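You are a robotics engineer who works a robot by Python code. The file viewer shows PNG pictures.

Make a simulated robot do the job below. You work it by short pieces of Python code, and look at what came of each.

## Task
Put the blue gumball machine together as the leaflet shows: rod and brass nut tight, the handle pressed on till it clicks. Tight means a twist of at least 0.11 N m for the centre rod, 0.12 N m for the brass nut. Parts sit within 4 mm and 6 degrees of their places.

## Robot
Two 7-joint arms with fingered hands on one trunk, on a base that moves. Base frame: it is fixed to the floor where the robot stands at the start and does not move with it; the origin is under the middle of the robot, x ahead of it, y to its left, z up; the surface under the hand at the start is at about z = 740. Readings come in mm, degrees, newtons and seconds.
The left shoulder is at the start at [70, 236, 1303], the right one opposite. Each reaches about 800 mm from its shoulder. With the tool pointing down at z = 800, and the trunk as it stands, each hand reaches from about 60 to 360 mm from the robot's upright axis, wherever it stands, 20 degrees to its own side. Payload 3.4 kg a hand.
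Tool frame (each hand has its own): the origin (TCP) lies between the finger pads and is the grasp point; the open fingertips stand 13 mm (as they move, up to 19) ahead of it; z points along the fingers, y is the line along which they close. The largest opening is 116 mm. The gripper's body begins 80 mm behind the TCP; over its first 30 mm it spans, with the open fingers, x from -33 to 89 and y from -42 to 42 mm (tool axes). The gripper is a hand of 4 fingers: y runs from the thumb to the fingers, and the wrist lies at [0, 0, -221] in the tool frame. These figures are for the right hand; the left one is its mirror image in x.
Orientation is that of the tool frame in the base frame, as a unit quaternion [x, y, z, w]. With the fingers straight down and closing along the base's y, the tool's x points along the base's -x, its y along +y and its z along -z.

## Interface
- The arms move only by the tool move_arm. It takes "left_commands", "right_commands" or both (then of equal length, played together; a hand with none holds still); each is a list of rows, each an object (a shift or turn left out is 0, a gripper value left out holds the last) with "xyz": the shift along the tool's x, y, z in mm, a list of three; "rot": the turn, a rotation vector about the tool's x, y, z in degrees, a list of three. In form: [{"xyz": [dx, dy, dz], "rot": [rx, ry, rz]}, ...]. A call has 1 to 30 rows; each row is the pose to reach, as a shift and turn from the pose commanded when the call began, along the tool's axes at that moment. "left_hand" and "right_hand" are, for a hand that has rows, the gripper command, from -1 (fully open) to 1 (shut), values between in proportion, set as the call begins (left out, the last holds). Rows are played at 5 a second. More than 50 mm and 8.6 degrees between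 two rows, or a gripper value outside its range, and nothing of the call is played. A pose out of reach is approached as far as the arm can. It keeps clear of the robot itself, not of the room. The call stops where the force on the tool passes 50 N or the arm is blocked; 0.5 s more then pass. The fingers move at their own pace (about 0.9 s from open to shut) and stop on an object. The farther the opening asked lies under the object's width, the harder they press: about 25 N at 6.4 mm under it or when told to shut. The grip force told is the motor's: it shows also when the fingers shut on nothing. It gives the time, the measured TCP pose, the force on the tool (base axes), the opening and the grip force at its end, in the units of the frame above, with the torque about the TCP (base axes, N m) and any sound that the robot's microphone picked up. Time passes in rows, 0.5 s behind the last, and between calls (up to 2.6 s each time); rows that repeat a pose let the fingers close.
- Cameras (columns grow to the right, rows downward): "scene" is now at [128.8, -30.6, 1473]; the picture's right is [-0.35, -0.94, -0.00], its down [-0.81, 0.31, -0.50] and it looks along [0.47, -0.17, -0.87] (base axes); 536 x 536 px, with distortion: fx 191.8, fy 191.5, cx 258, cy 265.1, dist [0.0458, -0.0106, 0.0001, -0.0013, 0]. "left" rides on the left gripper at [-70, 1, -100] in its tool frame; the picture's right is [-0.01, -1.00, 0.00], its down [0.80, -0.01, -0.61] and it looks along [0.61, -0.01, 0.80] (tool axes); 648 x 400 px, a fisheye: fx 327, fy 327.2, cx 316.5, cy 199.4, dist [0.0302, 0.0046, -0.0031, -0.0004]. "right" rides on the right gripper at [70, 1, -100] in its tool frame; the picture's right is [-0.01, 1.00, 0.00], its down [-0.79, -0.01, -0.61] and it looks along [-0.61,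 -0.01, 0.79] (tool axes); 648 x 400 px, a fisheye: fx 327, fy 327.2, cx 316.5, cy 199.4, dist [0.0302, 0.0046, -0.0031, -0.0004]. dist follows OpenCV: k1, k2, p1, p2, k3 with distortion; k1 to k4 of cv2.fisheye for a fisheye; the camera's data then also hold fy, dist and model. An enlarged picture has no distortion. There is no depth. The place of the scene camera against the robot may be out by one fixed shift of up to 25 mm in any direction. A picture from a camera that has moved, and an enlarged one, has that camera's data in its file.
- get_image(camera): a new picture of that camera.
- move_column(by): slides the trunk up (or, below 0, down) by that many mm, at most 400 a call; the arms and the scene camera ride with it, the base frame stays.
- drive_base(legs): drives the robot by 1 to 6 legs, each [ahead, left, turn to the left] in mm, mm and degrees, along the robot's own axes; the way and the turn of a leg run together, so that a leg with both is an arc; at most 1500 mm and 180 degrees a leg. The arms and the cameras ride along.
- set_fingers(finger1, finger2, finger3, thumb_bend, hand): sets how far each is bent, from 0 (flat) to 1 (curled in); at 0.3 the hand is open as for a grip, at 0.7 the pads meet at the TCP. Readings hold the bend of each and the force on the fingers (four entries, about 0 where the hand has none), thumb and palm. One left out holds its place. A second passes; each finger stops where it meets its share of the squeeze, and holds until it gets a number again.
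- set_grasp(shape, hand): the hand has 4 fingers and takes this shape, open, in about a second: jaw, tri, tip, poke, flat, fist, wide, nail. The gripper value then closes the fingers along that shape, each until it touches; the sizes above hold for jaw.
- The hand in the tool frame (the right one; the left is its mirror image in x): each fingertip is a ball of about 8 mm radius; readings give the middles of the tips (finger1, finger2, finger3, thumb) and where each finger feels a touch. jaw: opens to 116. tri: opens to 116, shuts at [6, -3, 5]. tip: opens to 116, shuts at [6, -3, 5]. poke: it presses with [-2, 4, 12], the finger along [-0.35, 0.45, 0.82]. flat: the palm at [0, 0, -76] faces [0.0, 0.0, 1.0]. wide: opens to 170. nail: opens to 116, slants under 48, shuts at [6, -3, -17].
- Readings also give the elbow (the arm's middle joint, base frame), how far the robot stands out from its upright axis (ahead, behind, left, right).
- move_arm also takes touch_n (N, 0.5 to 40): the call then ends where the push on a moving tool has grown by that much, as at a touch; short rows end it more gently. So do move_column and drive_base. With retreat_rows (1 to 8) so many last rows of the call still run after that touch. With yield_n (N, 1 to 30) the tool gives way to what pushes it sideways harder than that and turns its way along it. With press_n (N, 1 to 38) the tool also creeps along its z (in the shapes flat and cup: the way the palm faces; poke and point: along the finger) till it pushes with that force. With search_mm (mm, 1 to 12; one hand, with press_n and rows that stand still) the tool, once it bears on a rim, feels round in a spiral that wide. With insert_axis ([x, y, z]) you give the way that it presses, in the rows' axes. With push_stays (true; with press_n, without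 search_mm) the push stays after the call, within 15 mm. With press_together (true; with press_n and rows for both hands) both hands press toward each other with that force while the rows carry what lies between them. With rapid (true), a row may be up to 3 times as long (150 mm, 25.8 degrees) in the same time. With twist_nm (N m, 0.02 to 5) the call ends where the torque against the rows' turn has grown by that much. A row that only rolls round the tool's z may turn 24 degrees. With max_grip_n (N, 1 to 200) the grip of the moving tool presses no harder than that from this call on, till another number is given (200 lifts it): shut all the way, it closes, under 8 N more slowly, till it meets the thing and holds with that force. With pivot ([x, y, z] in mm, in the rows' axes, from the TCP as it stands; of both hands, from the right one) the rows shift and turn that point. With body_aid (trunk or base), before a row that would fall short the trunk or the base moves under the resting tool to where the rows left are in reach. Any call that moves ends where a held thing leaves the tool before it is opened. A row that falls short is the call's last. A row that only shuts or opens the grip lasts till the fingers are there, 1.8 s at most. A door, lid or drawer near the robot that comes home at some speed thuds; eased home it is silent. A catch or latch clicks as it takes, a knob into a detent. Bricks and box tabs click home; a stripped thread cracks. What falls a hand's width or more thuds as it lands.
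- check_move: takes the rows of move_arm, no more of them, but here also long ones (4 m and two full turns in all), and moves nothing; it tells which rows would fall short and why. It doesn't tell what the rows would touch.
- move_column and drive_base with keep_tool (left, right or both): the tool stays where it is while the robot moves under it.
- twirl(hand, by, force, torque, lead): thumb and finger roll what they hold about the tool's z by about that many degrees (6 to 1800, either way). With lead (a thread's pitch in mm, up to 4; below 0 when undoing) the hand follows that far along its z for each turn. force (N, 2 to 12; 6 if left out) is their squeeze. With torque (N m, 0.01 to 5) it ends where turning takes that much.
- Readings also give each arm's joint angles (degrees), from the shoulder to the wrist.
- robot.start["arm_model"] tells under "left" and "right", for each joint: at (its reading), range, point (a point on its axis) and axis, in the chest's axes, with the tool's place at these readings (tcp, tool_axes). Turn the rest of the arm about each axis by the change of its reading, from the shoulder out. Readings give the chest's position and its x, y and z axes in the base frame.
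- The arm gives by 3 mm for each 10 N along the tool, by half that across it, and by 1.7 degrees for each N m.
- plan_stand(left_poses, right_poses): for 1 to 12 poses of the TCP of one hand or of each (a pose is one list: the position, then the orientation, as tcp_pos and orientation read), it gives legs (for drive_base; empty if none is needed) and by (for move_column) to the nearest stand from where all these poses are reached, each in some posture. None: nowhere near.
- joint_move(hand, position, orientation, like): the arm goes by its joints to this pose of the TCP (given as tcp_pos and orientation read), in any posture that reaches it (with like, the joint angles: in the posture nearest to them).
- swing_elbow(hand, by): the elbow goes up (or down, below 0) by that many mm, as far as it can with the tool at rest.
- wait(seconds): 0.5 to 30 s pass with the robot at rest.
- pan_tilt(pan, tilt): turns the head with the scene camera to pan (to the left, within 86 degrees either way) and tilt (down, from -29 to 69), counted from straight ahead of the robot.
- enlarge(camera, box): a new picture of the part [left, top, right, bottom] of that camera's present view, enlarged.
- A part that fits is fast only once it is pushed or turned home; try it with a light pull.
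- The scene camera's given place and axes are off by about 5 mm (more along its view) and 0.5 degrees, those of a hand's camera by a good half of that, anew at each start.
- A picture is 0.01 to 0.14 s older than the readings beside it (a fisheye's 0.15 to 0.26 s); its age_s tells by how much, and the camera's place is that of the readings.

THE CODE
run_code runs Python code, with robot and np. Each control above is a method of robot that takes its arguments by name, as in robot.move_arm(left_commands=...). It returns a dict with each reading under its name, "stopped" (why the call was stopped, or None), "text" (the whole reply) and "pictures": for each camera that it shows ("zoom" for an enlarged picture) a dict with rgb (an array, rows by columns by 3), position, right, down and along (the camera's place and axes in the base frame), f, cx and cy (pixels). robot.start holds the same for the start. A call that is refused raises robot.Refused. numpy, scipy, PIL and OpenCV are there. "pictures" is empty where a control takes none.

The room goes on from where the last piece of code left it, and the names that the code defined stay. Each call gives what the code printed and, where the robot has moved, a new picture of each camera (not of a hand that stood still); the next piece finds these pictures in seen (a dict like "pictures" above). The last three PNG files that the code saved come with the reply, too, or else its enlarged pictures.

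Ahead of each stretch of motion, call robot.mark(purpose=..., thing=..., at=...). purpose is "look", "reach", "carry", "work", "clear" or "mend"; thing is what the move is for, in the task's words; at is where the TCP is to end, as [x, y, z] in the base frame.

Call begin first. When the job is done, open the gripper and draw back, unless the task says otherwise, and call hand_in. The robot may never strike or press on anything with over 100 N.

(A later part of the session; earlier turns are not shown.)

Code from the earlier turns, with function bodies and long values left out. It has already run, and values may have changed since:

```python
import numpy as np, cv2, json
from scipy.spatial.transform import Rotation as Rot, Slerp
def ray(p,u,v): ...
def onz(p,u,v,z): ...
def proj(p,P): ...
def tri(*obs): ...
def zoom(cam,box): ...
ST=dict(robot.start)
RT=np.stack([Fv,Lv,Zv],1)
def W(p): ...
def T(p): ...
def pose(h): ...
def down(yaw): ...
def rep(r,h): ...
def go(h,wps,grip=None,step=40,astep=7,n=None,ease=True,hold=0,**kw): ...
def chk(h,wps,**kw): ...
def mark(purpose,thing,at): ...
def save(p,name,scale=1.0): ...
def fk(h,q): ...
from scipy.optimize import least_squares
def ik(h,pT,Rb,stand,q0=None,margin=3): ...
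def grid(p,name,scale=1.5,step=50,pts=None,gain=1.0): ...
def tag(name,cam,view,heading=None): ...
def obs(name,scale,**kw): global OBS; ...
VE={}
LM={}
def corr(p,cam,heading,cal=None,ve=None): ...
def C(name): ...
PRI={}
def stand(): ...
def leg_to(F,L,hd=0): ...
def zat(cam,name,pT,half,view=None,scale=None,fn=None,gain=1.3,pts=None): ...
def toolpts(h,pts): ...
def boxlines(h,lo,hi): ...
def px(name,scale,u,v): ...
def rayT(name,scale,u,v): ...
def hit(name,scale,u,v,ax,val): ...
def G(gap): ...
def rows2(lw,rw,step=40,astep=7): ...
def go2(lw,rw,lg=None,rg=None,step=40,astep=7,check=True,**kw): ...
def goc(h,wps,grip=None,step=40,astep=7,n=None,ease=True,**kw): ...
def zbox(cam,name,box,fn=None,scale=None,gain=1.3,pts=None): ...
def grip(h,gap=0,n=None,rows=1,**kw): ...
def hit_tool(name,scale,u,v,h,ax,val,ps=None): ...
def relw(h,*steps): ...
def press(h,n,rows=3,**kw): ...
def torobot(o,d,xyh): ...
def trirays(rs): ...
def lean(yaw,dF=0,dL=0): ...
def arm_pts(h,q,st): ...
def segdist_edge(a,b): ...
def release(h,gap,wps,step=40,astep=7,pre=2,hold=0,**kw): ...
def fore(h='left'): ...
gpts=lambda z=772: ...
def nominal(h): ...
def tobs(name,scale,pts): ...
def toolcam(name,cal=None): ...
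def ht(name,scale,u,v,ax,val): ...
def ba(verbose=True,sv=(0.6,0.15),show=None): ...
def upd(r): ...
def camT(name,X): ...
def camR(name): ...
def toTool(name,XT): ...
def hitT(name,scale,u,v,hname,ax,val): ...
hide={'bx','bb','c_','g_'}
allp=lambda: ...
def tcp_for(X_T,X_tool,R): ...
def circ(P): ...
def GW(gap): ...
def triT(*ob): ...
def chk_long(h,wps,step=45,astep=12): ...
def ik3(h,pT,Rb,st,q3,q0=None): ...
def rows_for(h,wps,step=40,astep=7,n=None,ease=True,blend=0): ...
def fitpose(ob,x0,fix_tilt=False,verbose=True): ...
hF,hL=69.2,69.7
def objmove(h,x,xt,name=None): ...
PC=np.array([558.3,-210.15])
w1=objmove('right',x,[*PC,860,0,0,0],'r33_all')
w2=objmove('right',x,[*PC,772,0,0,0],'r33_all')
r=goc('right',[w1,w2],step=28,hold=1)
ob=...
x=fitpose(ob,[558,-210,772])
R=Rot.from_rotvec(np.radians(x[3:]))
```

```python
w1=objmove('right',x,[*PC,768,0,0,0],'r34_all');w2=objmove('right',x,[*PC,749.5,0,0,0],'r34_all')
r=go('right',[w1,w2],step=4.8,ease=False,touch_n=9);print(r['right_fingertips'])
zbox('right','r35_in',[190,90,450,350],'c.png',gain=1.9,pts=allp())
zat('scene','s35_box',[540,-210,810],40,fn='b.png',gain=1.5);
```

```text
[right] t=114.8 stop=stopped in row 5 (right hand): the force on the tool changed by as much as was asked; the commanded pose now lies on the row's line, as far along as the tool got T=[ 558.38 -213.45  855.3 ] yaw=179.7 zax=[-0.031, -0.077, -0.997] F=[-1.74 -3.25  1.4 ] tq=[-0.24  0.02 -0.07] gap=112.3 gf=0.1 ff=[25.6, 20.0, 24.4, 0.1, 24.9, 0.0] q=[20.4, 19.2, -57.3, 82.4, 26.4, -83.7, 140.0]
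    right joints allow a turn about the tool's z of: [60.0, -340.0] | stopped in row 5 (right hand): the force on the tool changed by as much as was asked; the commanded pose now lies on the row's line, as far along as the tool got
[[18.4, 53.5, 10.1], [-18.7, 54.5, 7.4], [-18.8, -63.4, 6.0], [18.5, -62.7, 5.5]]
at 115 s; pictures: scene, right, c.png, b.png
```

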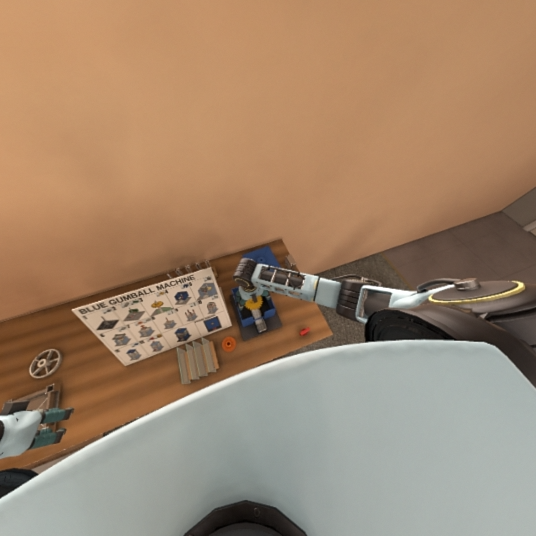

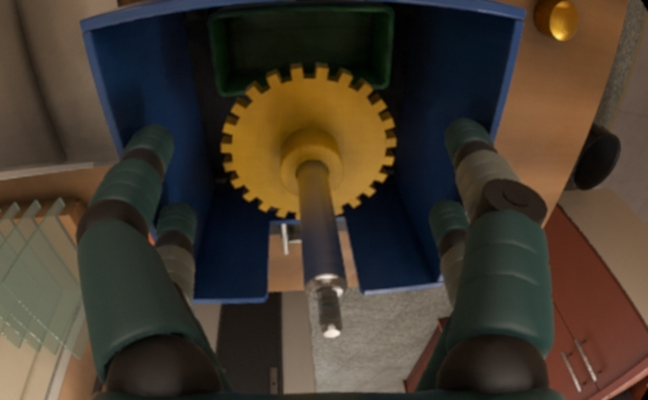

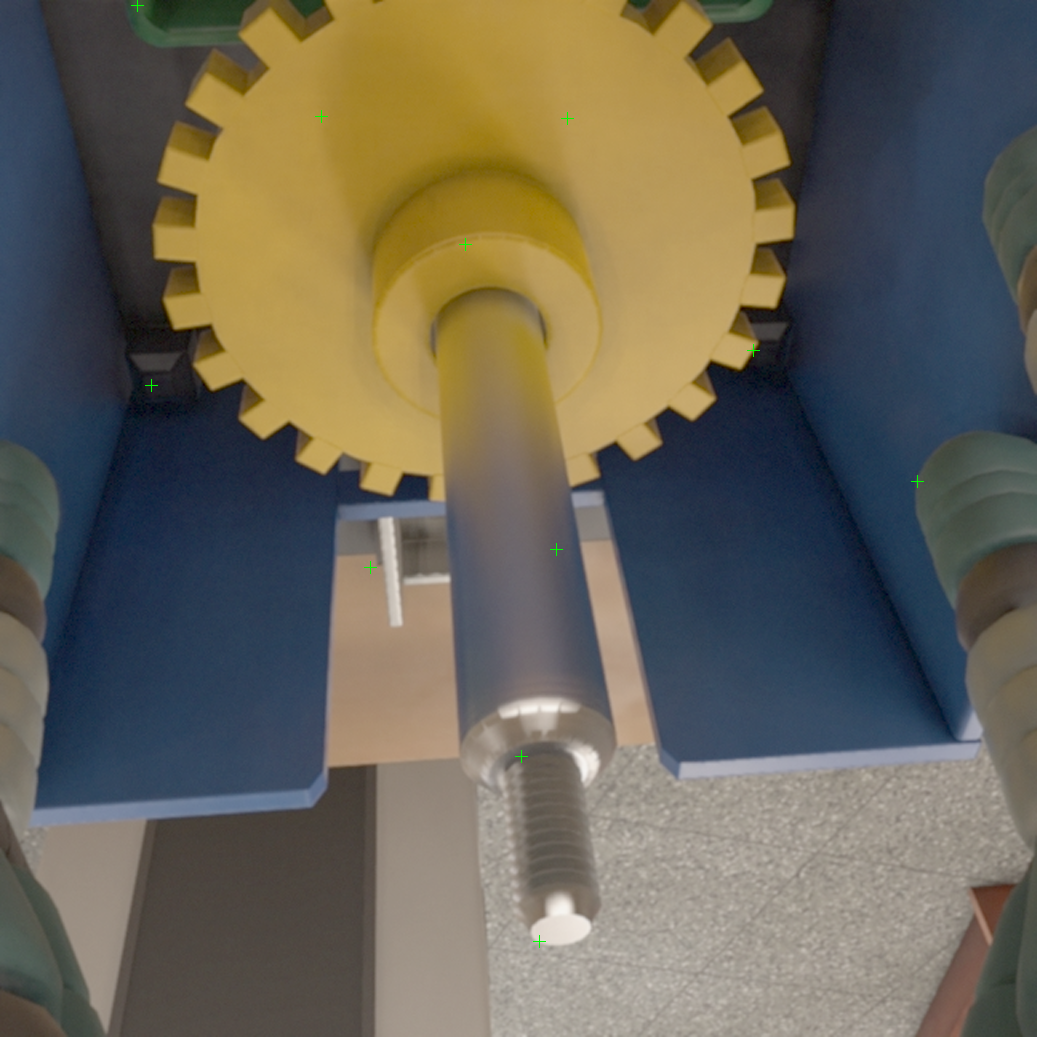

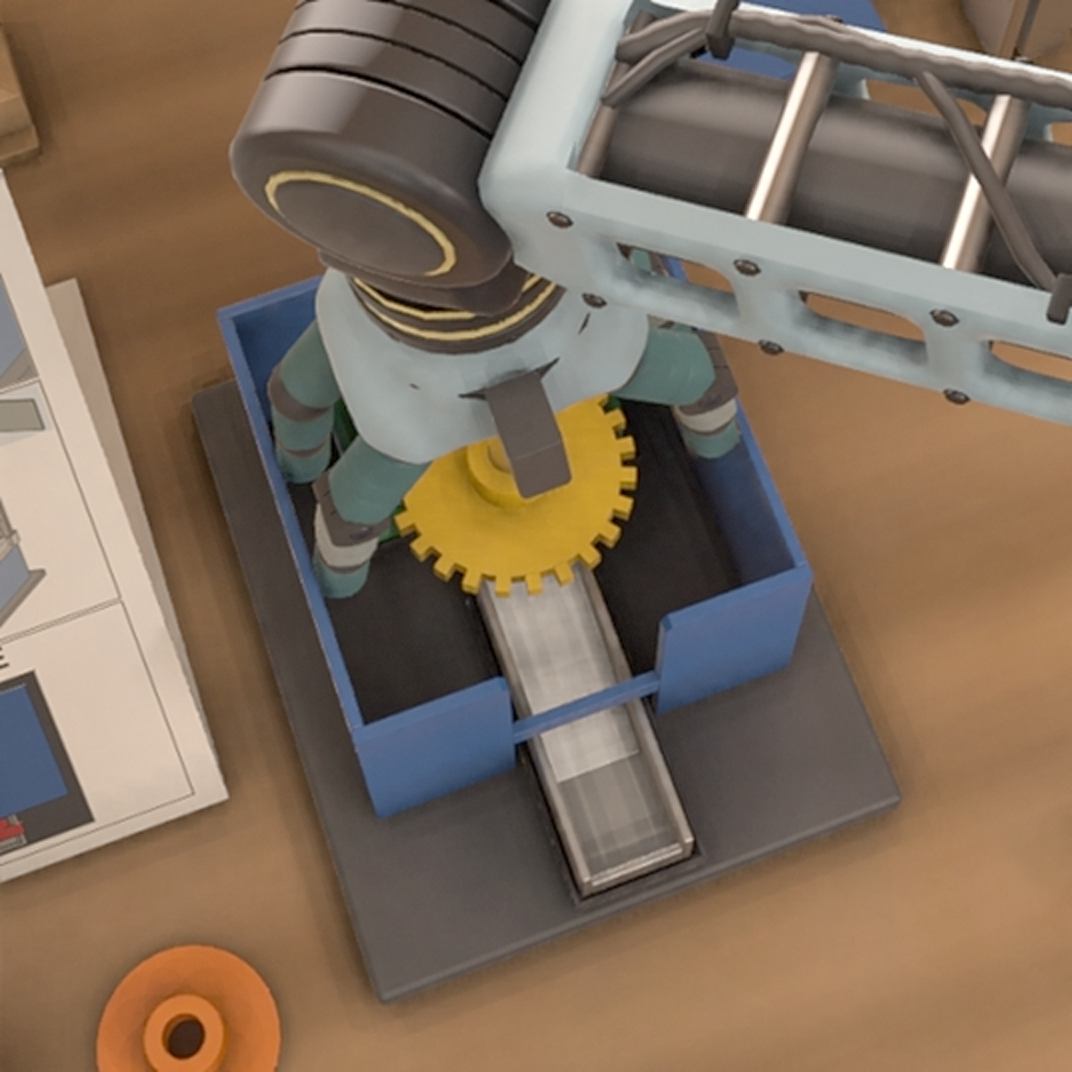

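```python
p=T(pose('right')[0])
mark('clear','blue housing',W([690,-445,960]))
wp=[(W(p+[0,2,40]),None),(W([565,-215,940]),down(-180)),(W([640,-350,960]),down(-179)),(W([694,-450,958]),down(-178.6))]
rows=[{'xyz':[0,0,0]}]*3+rows_for('right',wp)
print(robot.check_move(right_commands=rows)['text'].split('\n')[0])
r=upd(robot.move_arm(right_commands=rows,right_hand=GW(62)));rep(r,'right')
zat('scene','s36_box',[540,-210,810],40,fn='a.png',gain=1.5)
mark('reach','coin unit',W([697.6,-452.1,791]))
r=upd(robot.move_column(by=-110));rep(r,'right');print(stand())
zat('scene','s37_box',[540,-210,810],42,fn='b.png',gain=1.5)
zbox('right','r37_mech',[210,20,430,240],'c.png',gain=1.3,pts=allp())
```

```text
every row is in reach
[right] t=118.1 stop=None T=[ 695.24 -451.06  953.4 ] yaw=-178.4 zax=[0.004, 0.009, -1.0] F=[ 0.07 -0.19 -0.8 ] tq=[ 0.   -0.01  0.03] gap=61.5 gf=0.0 ff=[0.1, 0.0, 0.0, 0.1, 0.1, 0.0] q=[33.5, 39.4, -38.0, 70.3, 50.2, -83.0, 102.1]
    right joints allow a turn about the tool's z of: [120.0, -280.0]
[right] t=120.0 stop=None T=[ 695.76 -450.75  845.6 ] yaw=-178.4 zax=[0.004, 0.009, -1.0] F=[-0.91  0.4  -0.3 ] tq=[ 0.02 -0.02  0.03] gap=61.5 gf=0.0 ff=[0.0, 0.1, 0.1, 0.1, 0.0, 0.0] q=[33.6, 39.6, -38.4, 70.5, 50.3, -82.9, 102.4]
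[ 180.19 -110.06 1293.7     0.1 ]
at 120 s; pictures: scene, right, left, a.png, b.png, c.png
```

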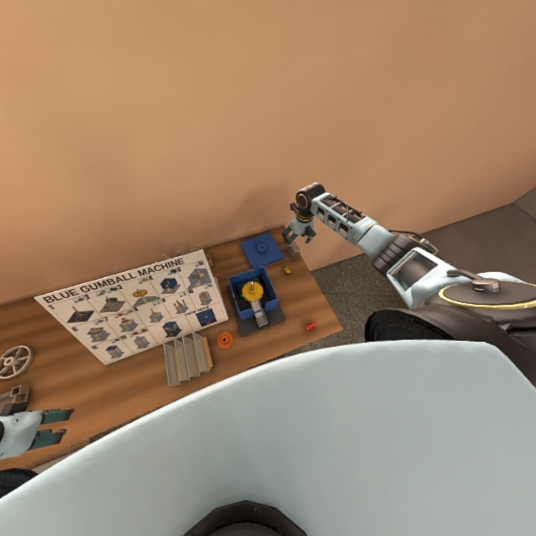

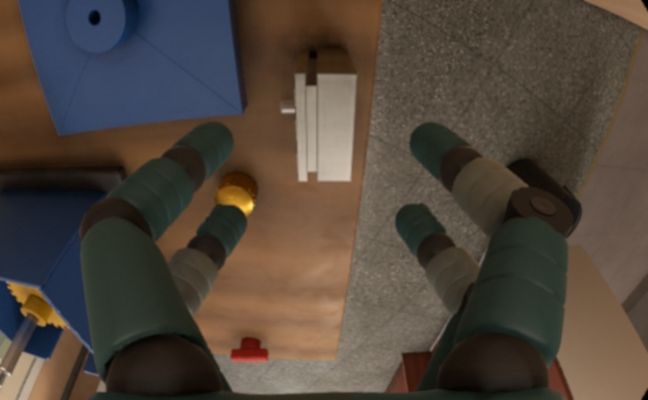

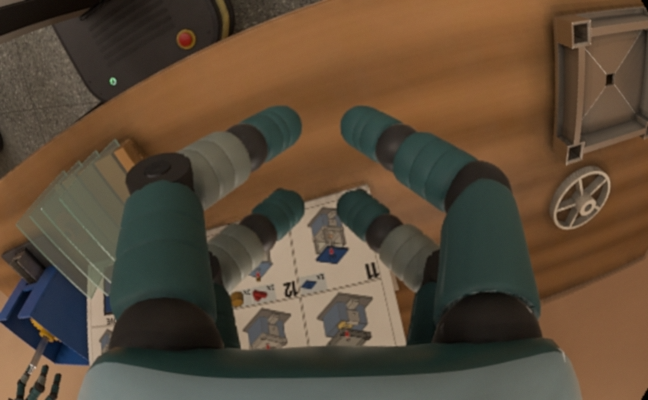

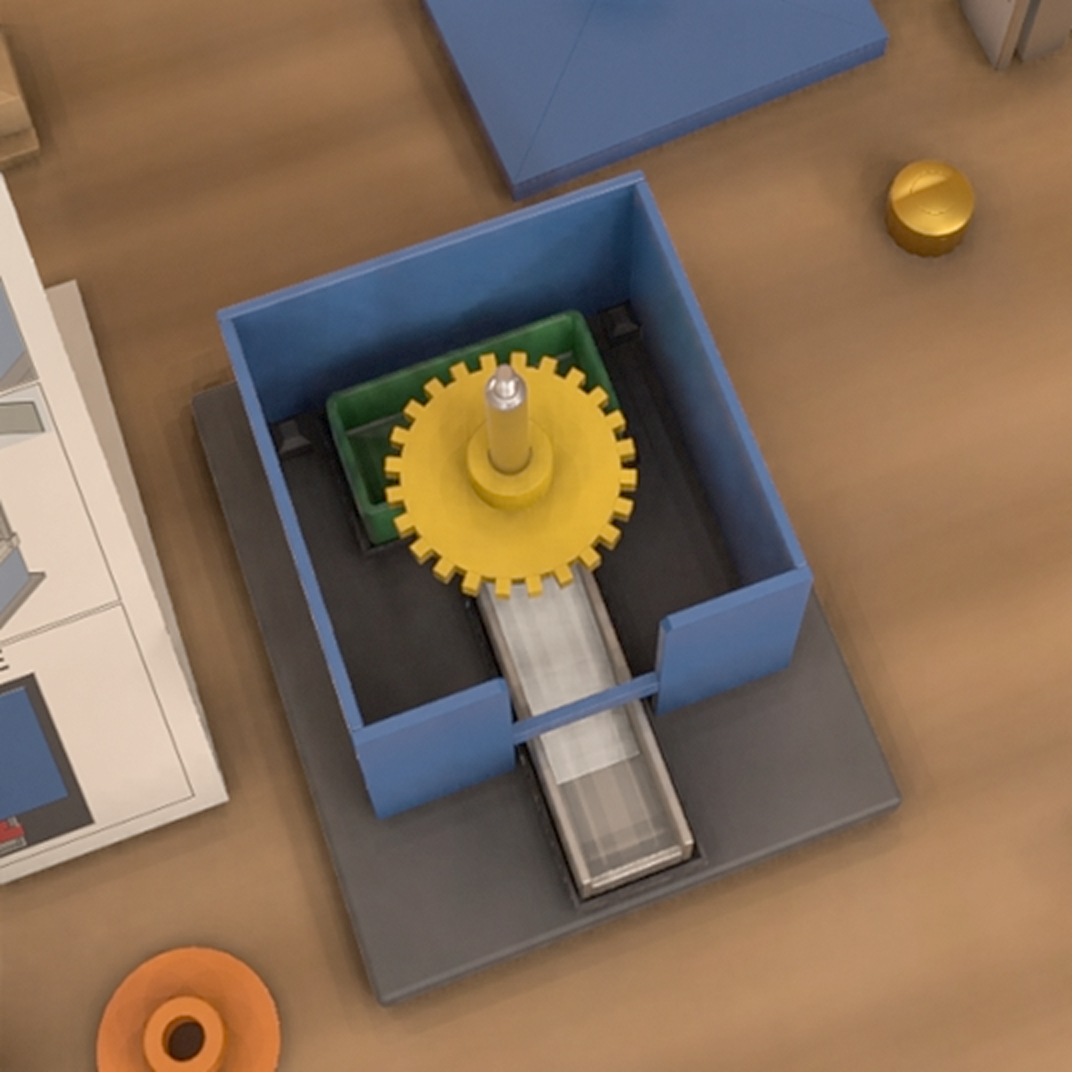

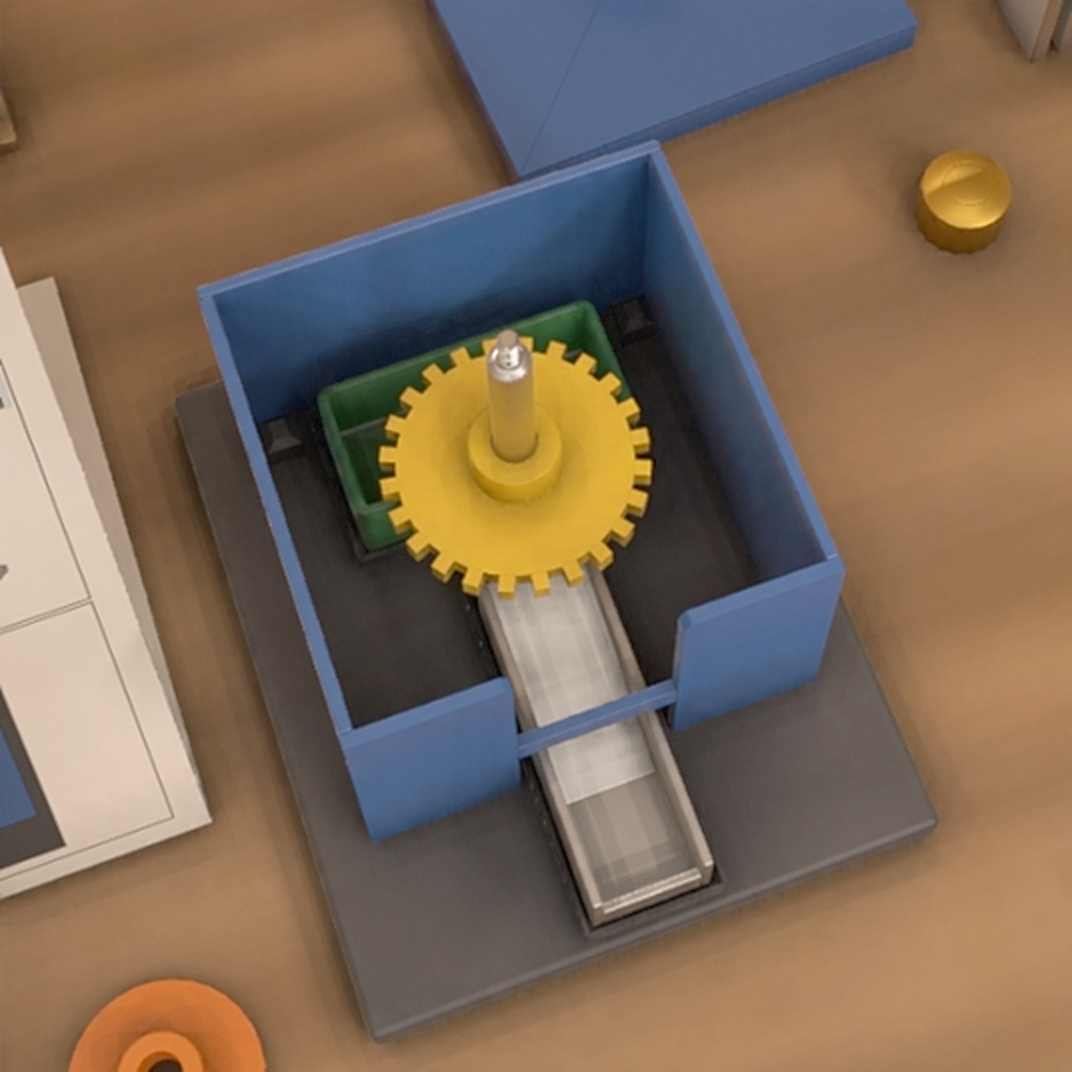

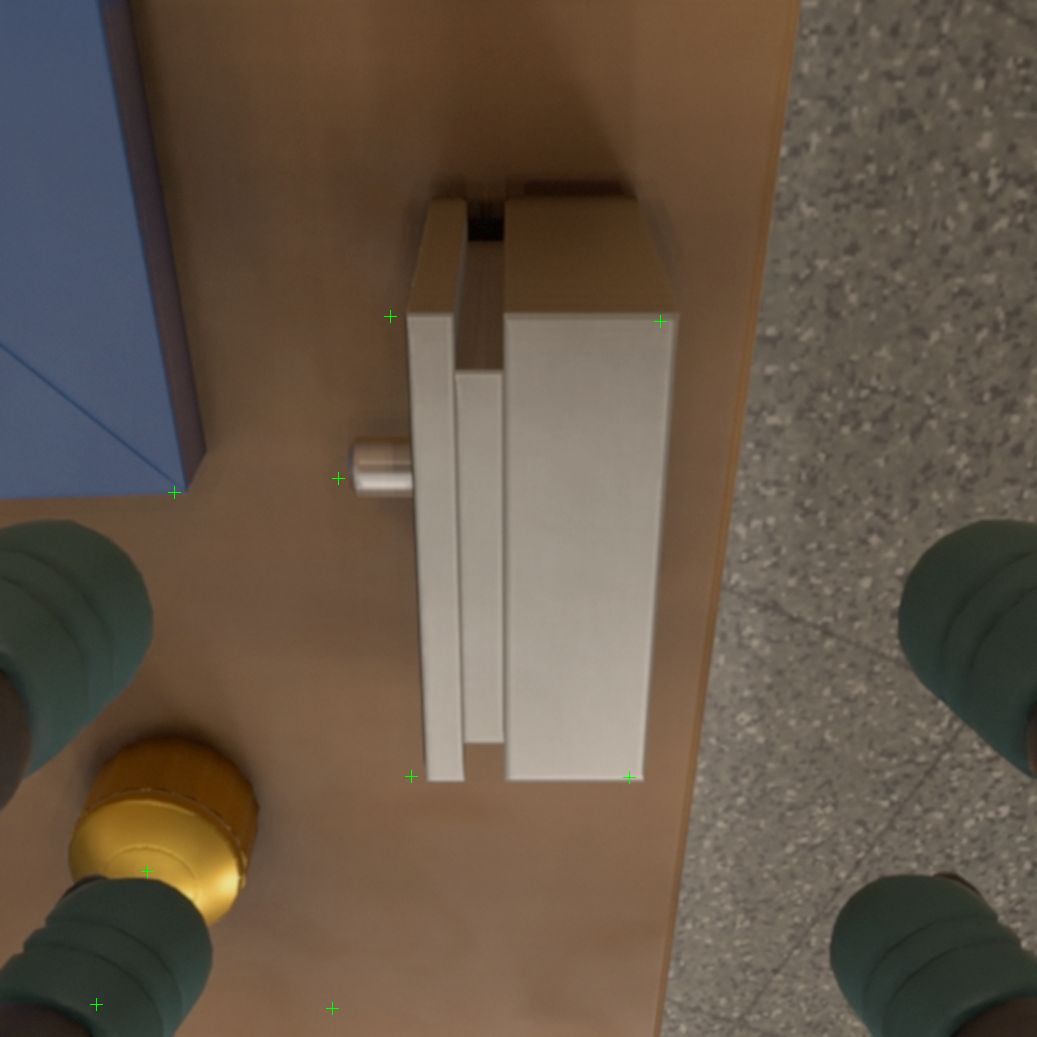

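```python
hide|={'h_'}
obs('s36_box',2,H_fl=(218,311),H_fr=(641,171),H_nr=(812,574),H_nl=(354,739),H_nlb=(377,818),H_nrb=(790,663),tip=(505,373),p_fl=(290,430),p_fr=(620,317),nut_top=(931,193),orange_top=(185,1039),lid_nl=(515,187),lid_nr=(888,37))
obs('s37_box',2,H_fl=(197,288),H_fr=(658,140),H_nr=(844,565),H_nl=(340,742),H_nlb=(371,840),H_nrb=(818,678),tip=(507,337),p_fl=(280,431),p_fr=(633,312),nut_top=(965,187),lid_nl=(521,166),lid_nr=(917,27))
obs('r37_mech',1.6,m_fl=(408,314),m_fr=(678,314),m_nl=(427,780),m_nr=(643,779),lid_nr=(185,490),shaft=(351,468))
for k,v in dict(H_fl=(627.5,-140.5,853.3),H_fr=(627.5,-279.9,853.3),H_nr=(489.1,-279.9,853.3),H_nl=(489.1,-140.5,853.3),H_nlb=(489.1,-140.5,753.3),H_nrb=(489.1,-279.9,753.3)).items(): PRI[k]=(np.array(v),(5,5,1.0))
ba(sv=(1.1,0.15),show=['H_','m_','shaft','tip']);print(VE['r37'])
print('groove',[hit('r37_mech',1.6,*uv,2,798).round(1) for uv in[(453,314),(504,314),(457,371),(503,371),(464,743),(503,743),(464,780),(506,780)]])
print('slot',[hit('s37_box',2,*uv,2,z).round(1) for uv,z in[((503,687),853.3),((693,622),853.3),((521,785),753.3),((674,730),753.3)]])
print('bar',[hit('s37_box',2,*uv,0,489.1).round(1) for uv in[(519,746),(675,690),(519,757)]])
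```

```text
rms 0.66 {'right': array([-1.83, -2.46,  1.6 ,  0.08,  0.38, -0.21]), 'left': array([-1.2 ,  4.24, -0.62, -0.04, -0.  ,  0.46]), 'scene': array([ 0.39, -0.33, -2.33, -0.49, -0.12, -0.14, -4.77, -3.05, 13.42])}
out [('l0_chute', 'A_fl', array([ 3.77, -2.48])), ('l0_chute', 'c_fr', array([1.88, 2.63])), ('r1_chute', 'A_nr', array([0.  , 2.87])), ('r3_base', 'p_nr', array([4.22, 0.59])), ('r3_base', 'p_fr', array([4.83, 0.47])), ('r6_far', 'p_fr', array([-0.48, -3.06])), ('s0_base', 'B_fr', array([-2.73, -0.51])), ('s13_base', 'B_nl', array([-2.28,  1.36])), ('s36_box', 'nut_top', array([1.13, 2.  ])), ('s37_box', 'lid_nl', array([-0.41,  5.33]))]
  tip [ 557.3 -210.6  911.5]
  m_fl [ 725.9 -438.1  798. ]
  m_fr [ 726.4 -465.8  798.1]
  m_nr [ 669.1 -467.3  797.7]
  m_nl [ 668.5 -439.3  797.9]
  shaft [ 696.6 -428.1  766. ]
  H_fl [ 628.6 -141.   853.3]
  H_fr [ 627.7 -280.1  853.3]
  H_nr [ 489.6 -279.8  853.3]
  H_nl [ 491.1 -140.   853.3]
  H_nlb [ 490.  -139.7  753.3]
  H_nrb [ 489.3 -280.8  753.3]
[ 0.17  1.34 -0.66 -0.03 -0.04  0.  ]
groove [array([ 725.9, -442.8,  798. ]), array([ 726., -448.,  798.]), array([ 720.1, -443.2,  798. ]), array([ 720.3, -448. ,  798. ]), array([ 674. , -444.3,  798. ]), array([ 674.1, -449.2,  798. ]), array([ 668.4, -444.3,  798. ]), array([ 668.6, -449.7,  798. ])]
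slot [array([ 490.1, -183.8,  853.3]), array([ 489.1, -236.4,  853.3]), array([ 489.8, -186.1,  753.3]), array([ 489.3, -234.4,  753.3])]
bar [array([ 489.1, -186.4,  797.5]), array([ 489.1, -233.2,  796.1]), array([ 489.1, -186.1,  786.4])]
at 120 s; pictures: none, as the robot has not moved
```

```python
def gofit(h,name,pT,R,fr=(1,1,.45),**kw):
    """go to a table-frame pose, counted from the fitted place of the hand in picture name"""
    now=camT(name,[0,0,0]);d=np.array(pT,float)-now;p,R0=pose(h);Rn=R*camR(name).inv()*R0
    wps=[(p+W(d*fr),Rn),(p+W(d),Rn)] if fr is not None else [(p+W(d),Rn)]
    print('   d',d);return goc(h,wps,**kw)
mc=np.mean([LM[k] for k in('m_fl','m_fr','m_nr','m_nl')],0)
r=gofit('right','r37_mech',[mc[0],mc[1],790],down(-178.6),grip=GW(48),step=18)
r=grip('right',0,n=22,rows=4)
zbox('right','r38_mech',[210,60,430,280],'a.png',gain=1.3,pts=allp())
```

```text
d [  2.72  -1.82 -55.03]
[right] t=121.6 stop=None T=[ 699.23 -451.12  789.  ] yaw=-178.4 zax=[0.002, 0.002, -1.0] F=[ 0.55 -0.32  0.6 ] tq=[-0.01  0.02 -0.03] gap=47.7 gf=0.1 ff=[0.1, 0.0, 0.0, 0.0, 0.0, 0.0] q=[34.6, 33.1, -40.2, 56.5, 47.4, -74.8, 97.5]
    right joints allow a turn about the tool's z of: [80.0, -270.0]
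[right] t=123.5 stop=None T=[ 699.6  -452.05  788.6 ] yaw=-178.4 zax=[0.002, 0.002, -1.0] F=[ 0.72 -1.01  0.5 ] tq=[-0.02 -0.02  0.01] gap=24.6 gf=21.8 ff=[20.6, 20.2, 19.7, 0.0, 21.0, 0.0] q=[34.6, 33.1, -40.2, 56.6, 47.3, -74.7, 97.5]
    right joints allow a turn about the tool's z of: [80.0, -270.0]
   tips [[19.8, 20.0, 4.8], [-19.4, 19.1, 4.3], [-18.3, -18.6, 4.4], [19.3, -18.2, 3.7]]
at 124 s; pictures: scene, right, a.png
```

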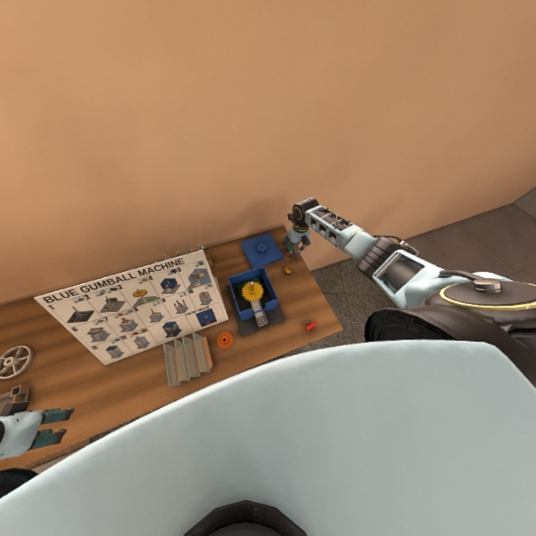

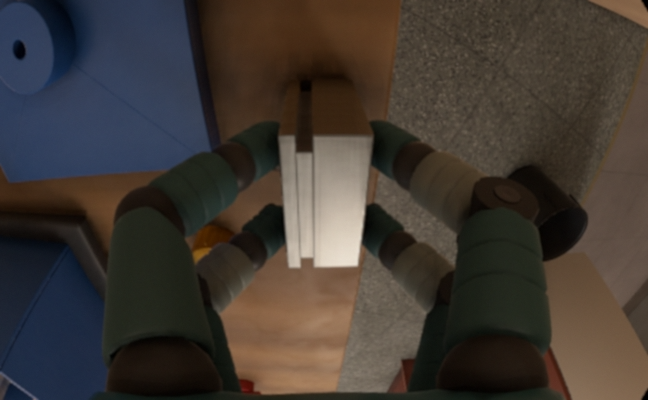

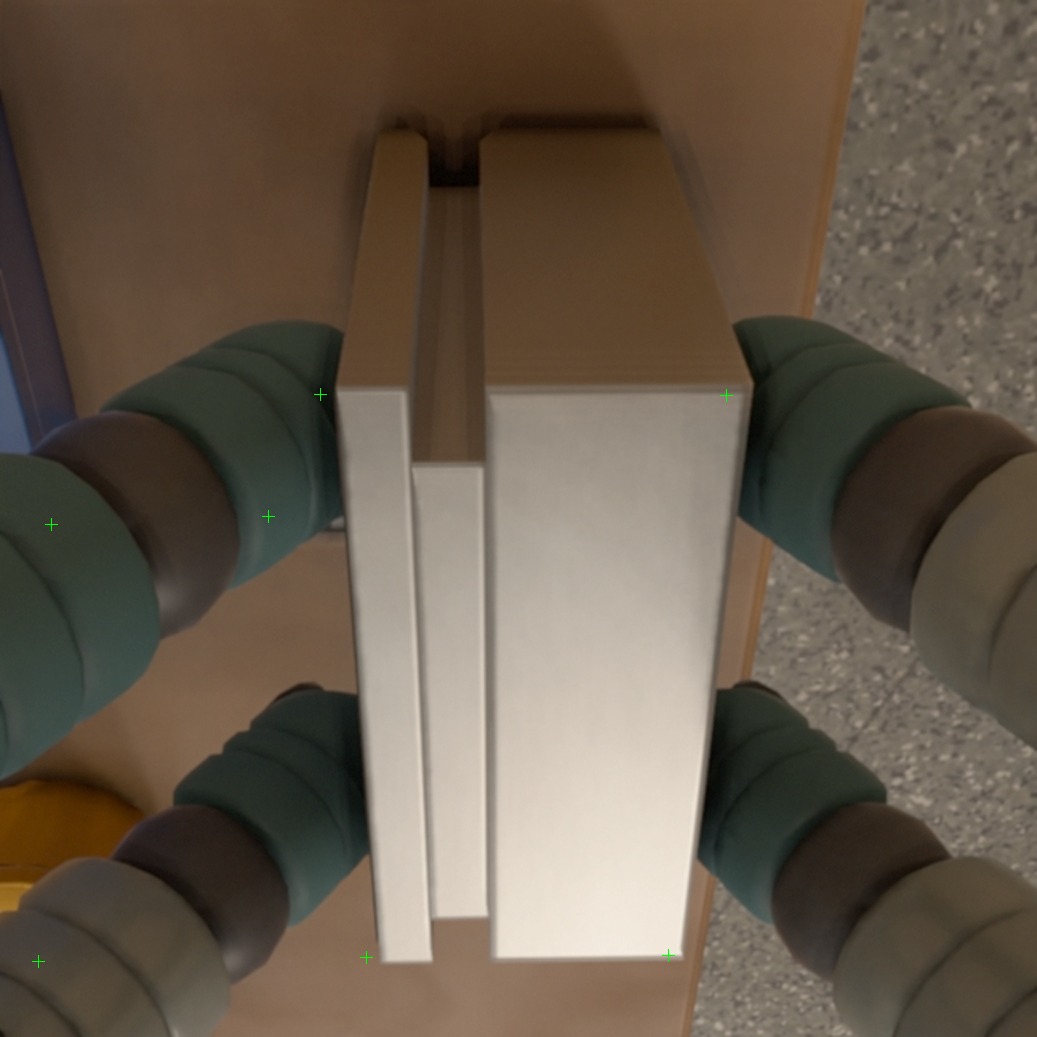

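```python
mark('carry','coin unit',W([498,-210.3,845]))
p=T(pose('right')[0])
r=goc('right',[(W(p+[-2,0,45]),None),(W([620,-400,900]),down(-145)),(W([510,-300,918]),down(-98)),(W([497.5,-212,916]),down(-90)),(W([497.5,-210.3,909]),down(-90))],hold=2,astep=7.5)
zbox('right','r39_mech',[210,20,450,260],'a.png',gain=1.3,pts=allp())
zbox('right','r39_all',[140,0,648,400],'b.png',gain=1.3,pts=allp())
zat('scene','s39_box',[500,-210,860],36,fn='c.png',gain=1.4,pts=allp());
```

```text
[right] t=127.2 stop=None T=[ 497.18 -211.76  910.9 ] yaw=-90.5 zax=[-0.004, 0.001, -1.0] F=[-0.02  0.32 -2.3 ] tq=[-0.    0.03  0.02] gap=24.3 gf=21.7 ff=[20.6, 19.8, 20.0, 0.0, 20.5, 0.0] q=[27.1, 37.2, -61.1, 125.1, 42.5, -101.7, 70.3]
    right joints allow a turn about the tool's z of: [120.0, -260.0]
at 127 s; pictures: scene, right, a.png, b.png, c.png
```

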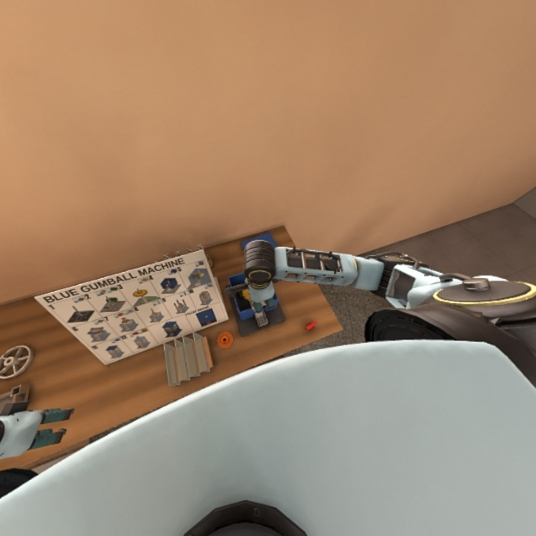

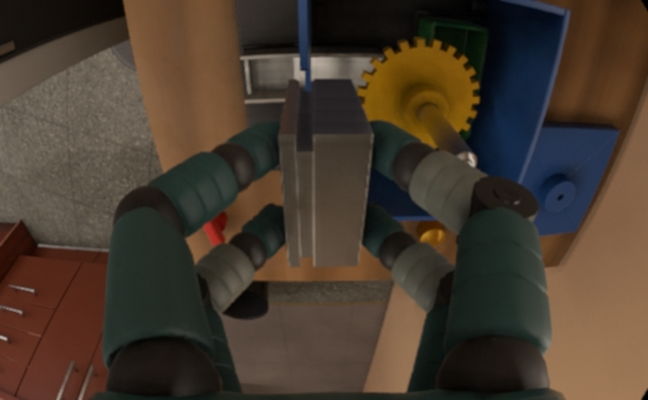

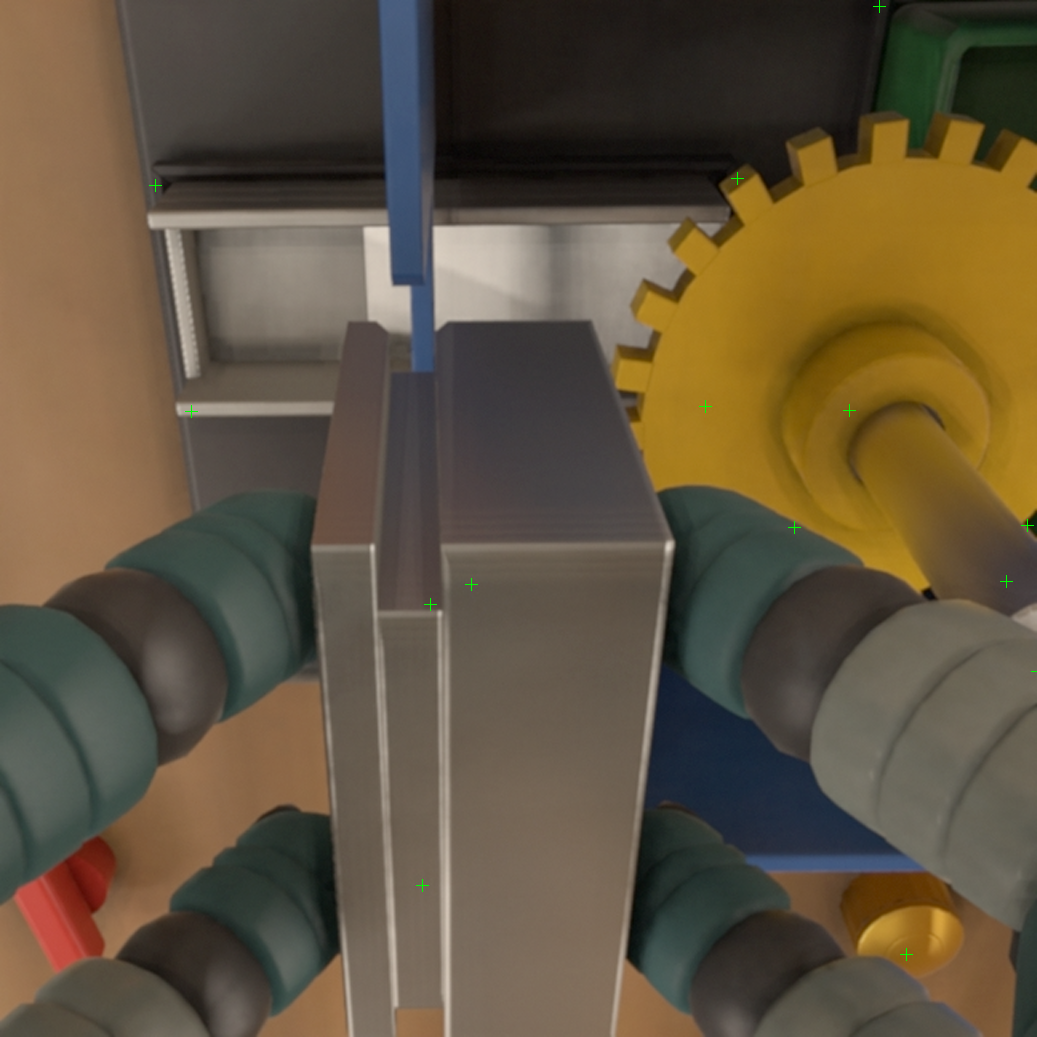

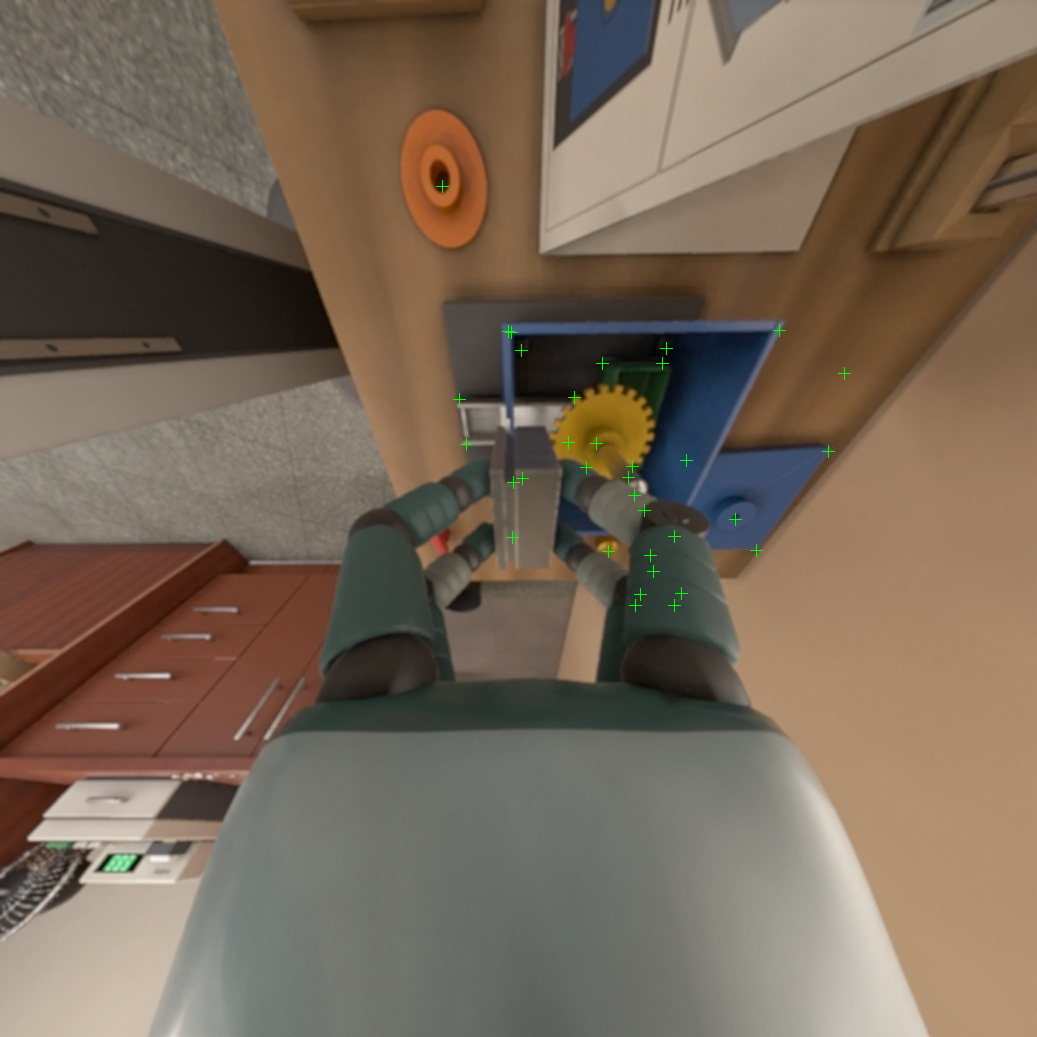

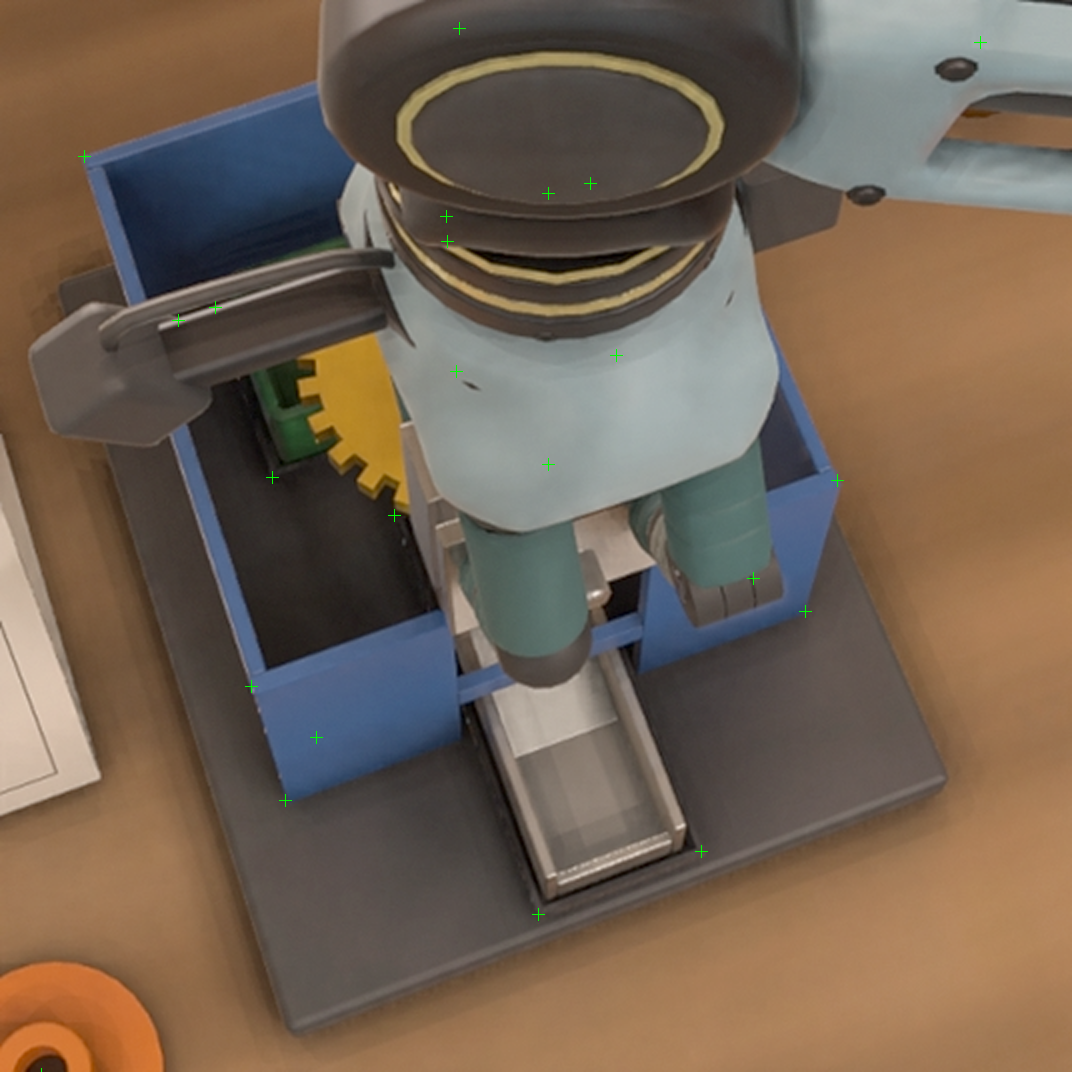

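```python
zbox('right','r39_z',[260,0,368,108],'a.png',gain=1.4)
zb=48.8;zw=910.3-853.3
print('mech top',[ht('r39_mech',1.6,*uv,2,zb-57.7).round(1) for uv in[(313,545),(673,542),(375,545),(443,545),(378,612),(441,612),(396,1009),(444,1009)]])
print('mech bottom',[ht('r39_mech',1.6,*uv,2,zb).round(1) for uv in[(349,322),(378,322),(448,322),(591,321),(391,373),(436,373)]],[ht('r39_mech',1.6,*uv,2,zb-1.5).round(1) for uv in[(388,333),(437,333)]])
print('wall end',[ht('r39_mech',1.6,*uv,2,zw+2.5).round(1) for uv in[(392,284),(424,284)]],'row0',ht('r39_mech',1.6,380,0,2,zw),'bar',[ht('r39_mech',1.6,*uv,2,zw+56.5).round(1) for uv in[(412,290),(433,290),(413,370),(434,370)]])
print('corner',[ht('r39_all',1.6,*uv,2,zw).round(1) for uv in[(502,323),(784,320)]])
```

```text
mech top [array([ 28.1, -13.1,  -8.9]), array([28.3, 14.9, -8.9]), array([28.1, -8.3, -8.9]), array([28.1, -3. , -8.9]), array([22.2, -8.3, -8.9]), array([22.2, -3.2, -8.9]), array([-24.6,  -8.3,  -8.9]), array([-24.7,  -3.3,  -8.9])]
mech bottom [array([ 28.1, -14.1,  48.8]), array([ 28. , -10.7,  48.8]), array([28. , -2.7, 48.8]), array([28.1, 13.9, 48.8]), array([22.2, -9.5, 48.8]), array([22.1, -4.1, 48.8])] [array([27.3, -9.6, 47.3]), array([27.2, -3.9, 47.3])]
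wall end [array([29.4, -9.5, 59.5]), array([29.4, -5.6, 59.5])] row0 [58.75 -9.65 57.  ] bar [array([ 14.1,  -8.8, 113.5]), array([ 14.1,  -5.3, 113.5]), array([  1. ,  -8.9, 113.5]), array([  1. ,  -5.3, 113.5])]
corner [array([75. , -9.8, 57. ]), array([ 75.7, 128.7,  57. ])]
at 127 s; pictures: a.png
```

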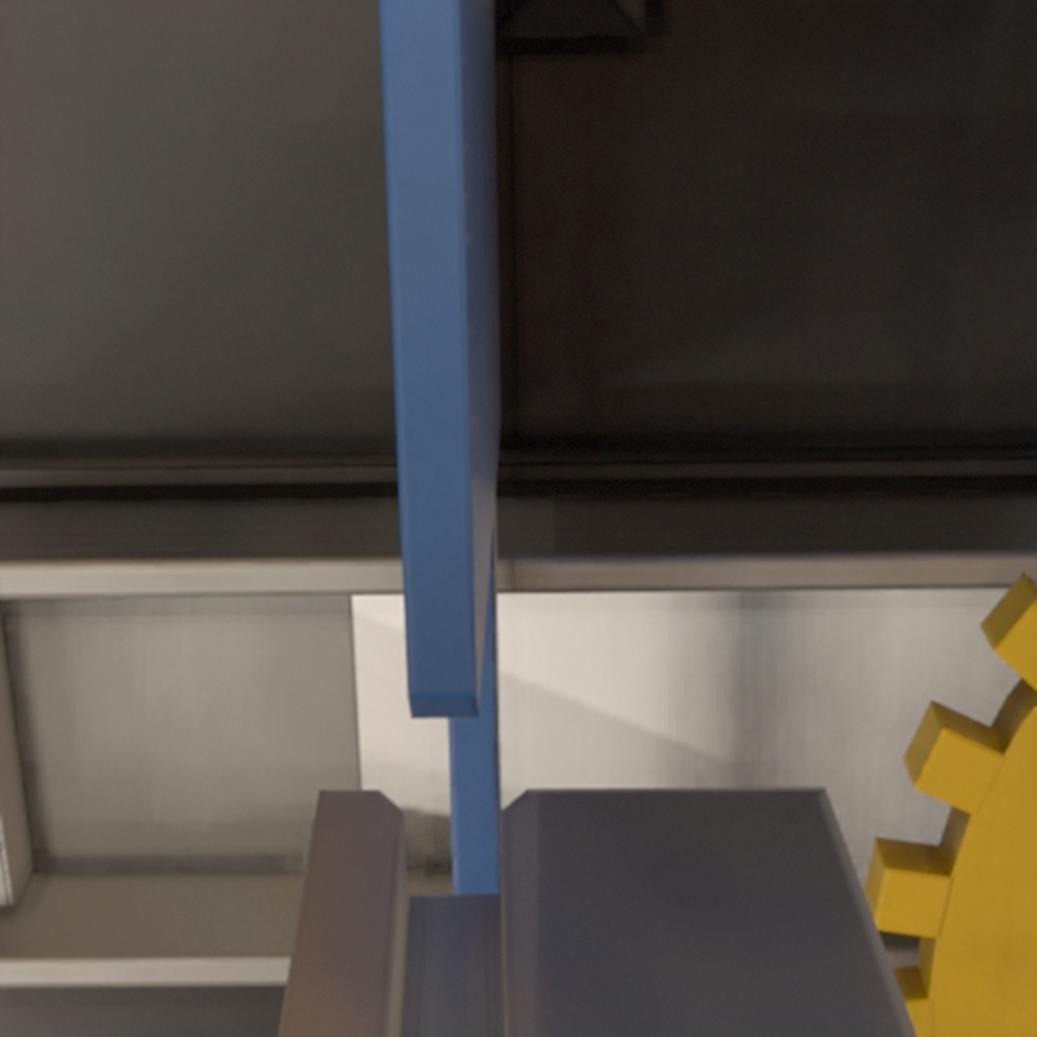

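```python
print('scene check',hit('s39_box',2,437,527,2,919.5),hit('s39_box',2,456,635,2,862),hit('s39_box',2,447,620,2,851))
def tool_fix(h,piv,shift,rot):
    """pose after turning by rot (deg, tool axes) about the tool point piv and shifting it by shift (tool axes)"""
    p,R=pose(h);dR=Rot.from_rotvec(np.radians(rot));piv=np.array(piv,float)
    return p+R.apply(piv+shift-dR.apply(piv)),R*dR
w=tool_fix('right',[-1.2,-6.8,48.8],[6.2,-.7,5],[-1.6,0,0])
r=go('right',[w],n=3,ease=False,hold=2)
zbox('right','r40_z',[260,20,368,128],'a.png',gain=1.4)
zbox('right','r40_mech',[210,20,450,260],'b.png',gain=1.3)
```

```text
scene check [ 489.4  -184.96  919.5 ] [ 483.57 -185.53  862.  ] [ 490.63 -185.63  851.  ]
[right] t=128.3 stop=None T=[ 497.45 -205.    904.5 ] yaw=-90.0 zax=[0.019, -0.001, -1.0] F=[-0.72  1.01 -2.3 ] tq=[0.   0.02 0.01] gap=24.3 gf=22.3 ff=[20.6, 19.8, 19.8, 0.0, 20.5, 0.0] q=[26.8, 36.1, -62.9, 124.6, 39.6, -100.8, 70.7]
    right joints allow a turn about the tool's z of: [150.0, -270.0]
at 128 s; pictures: scene, right, a.png, b.png
```

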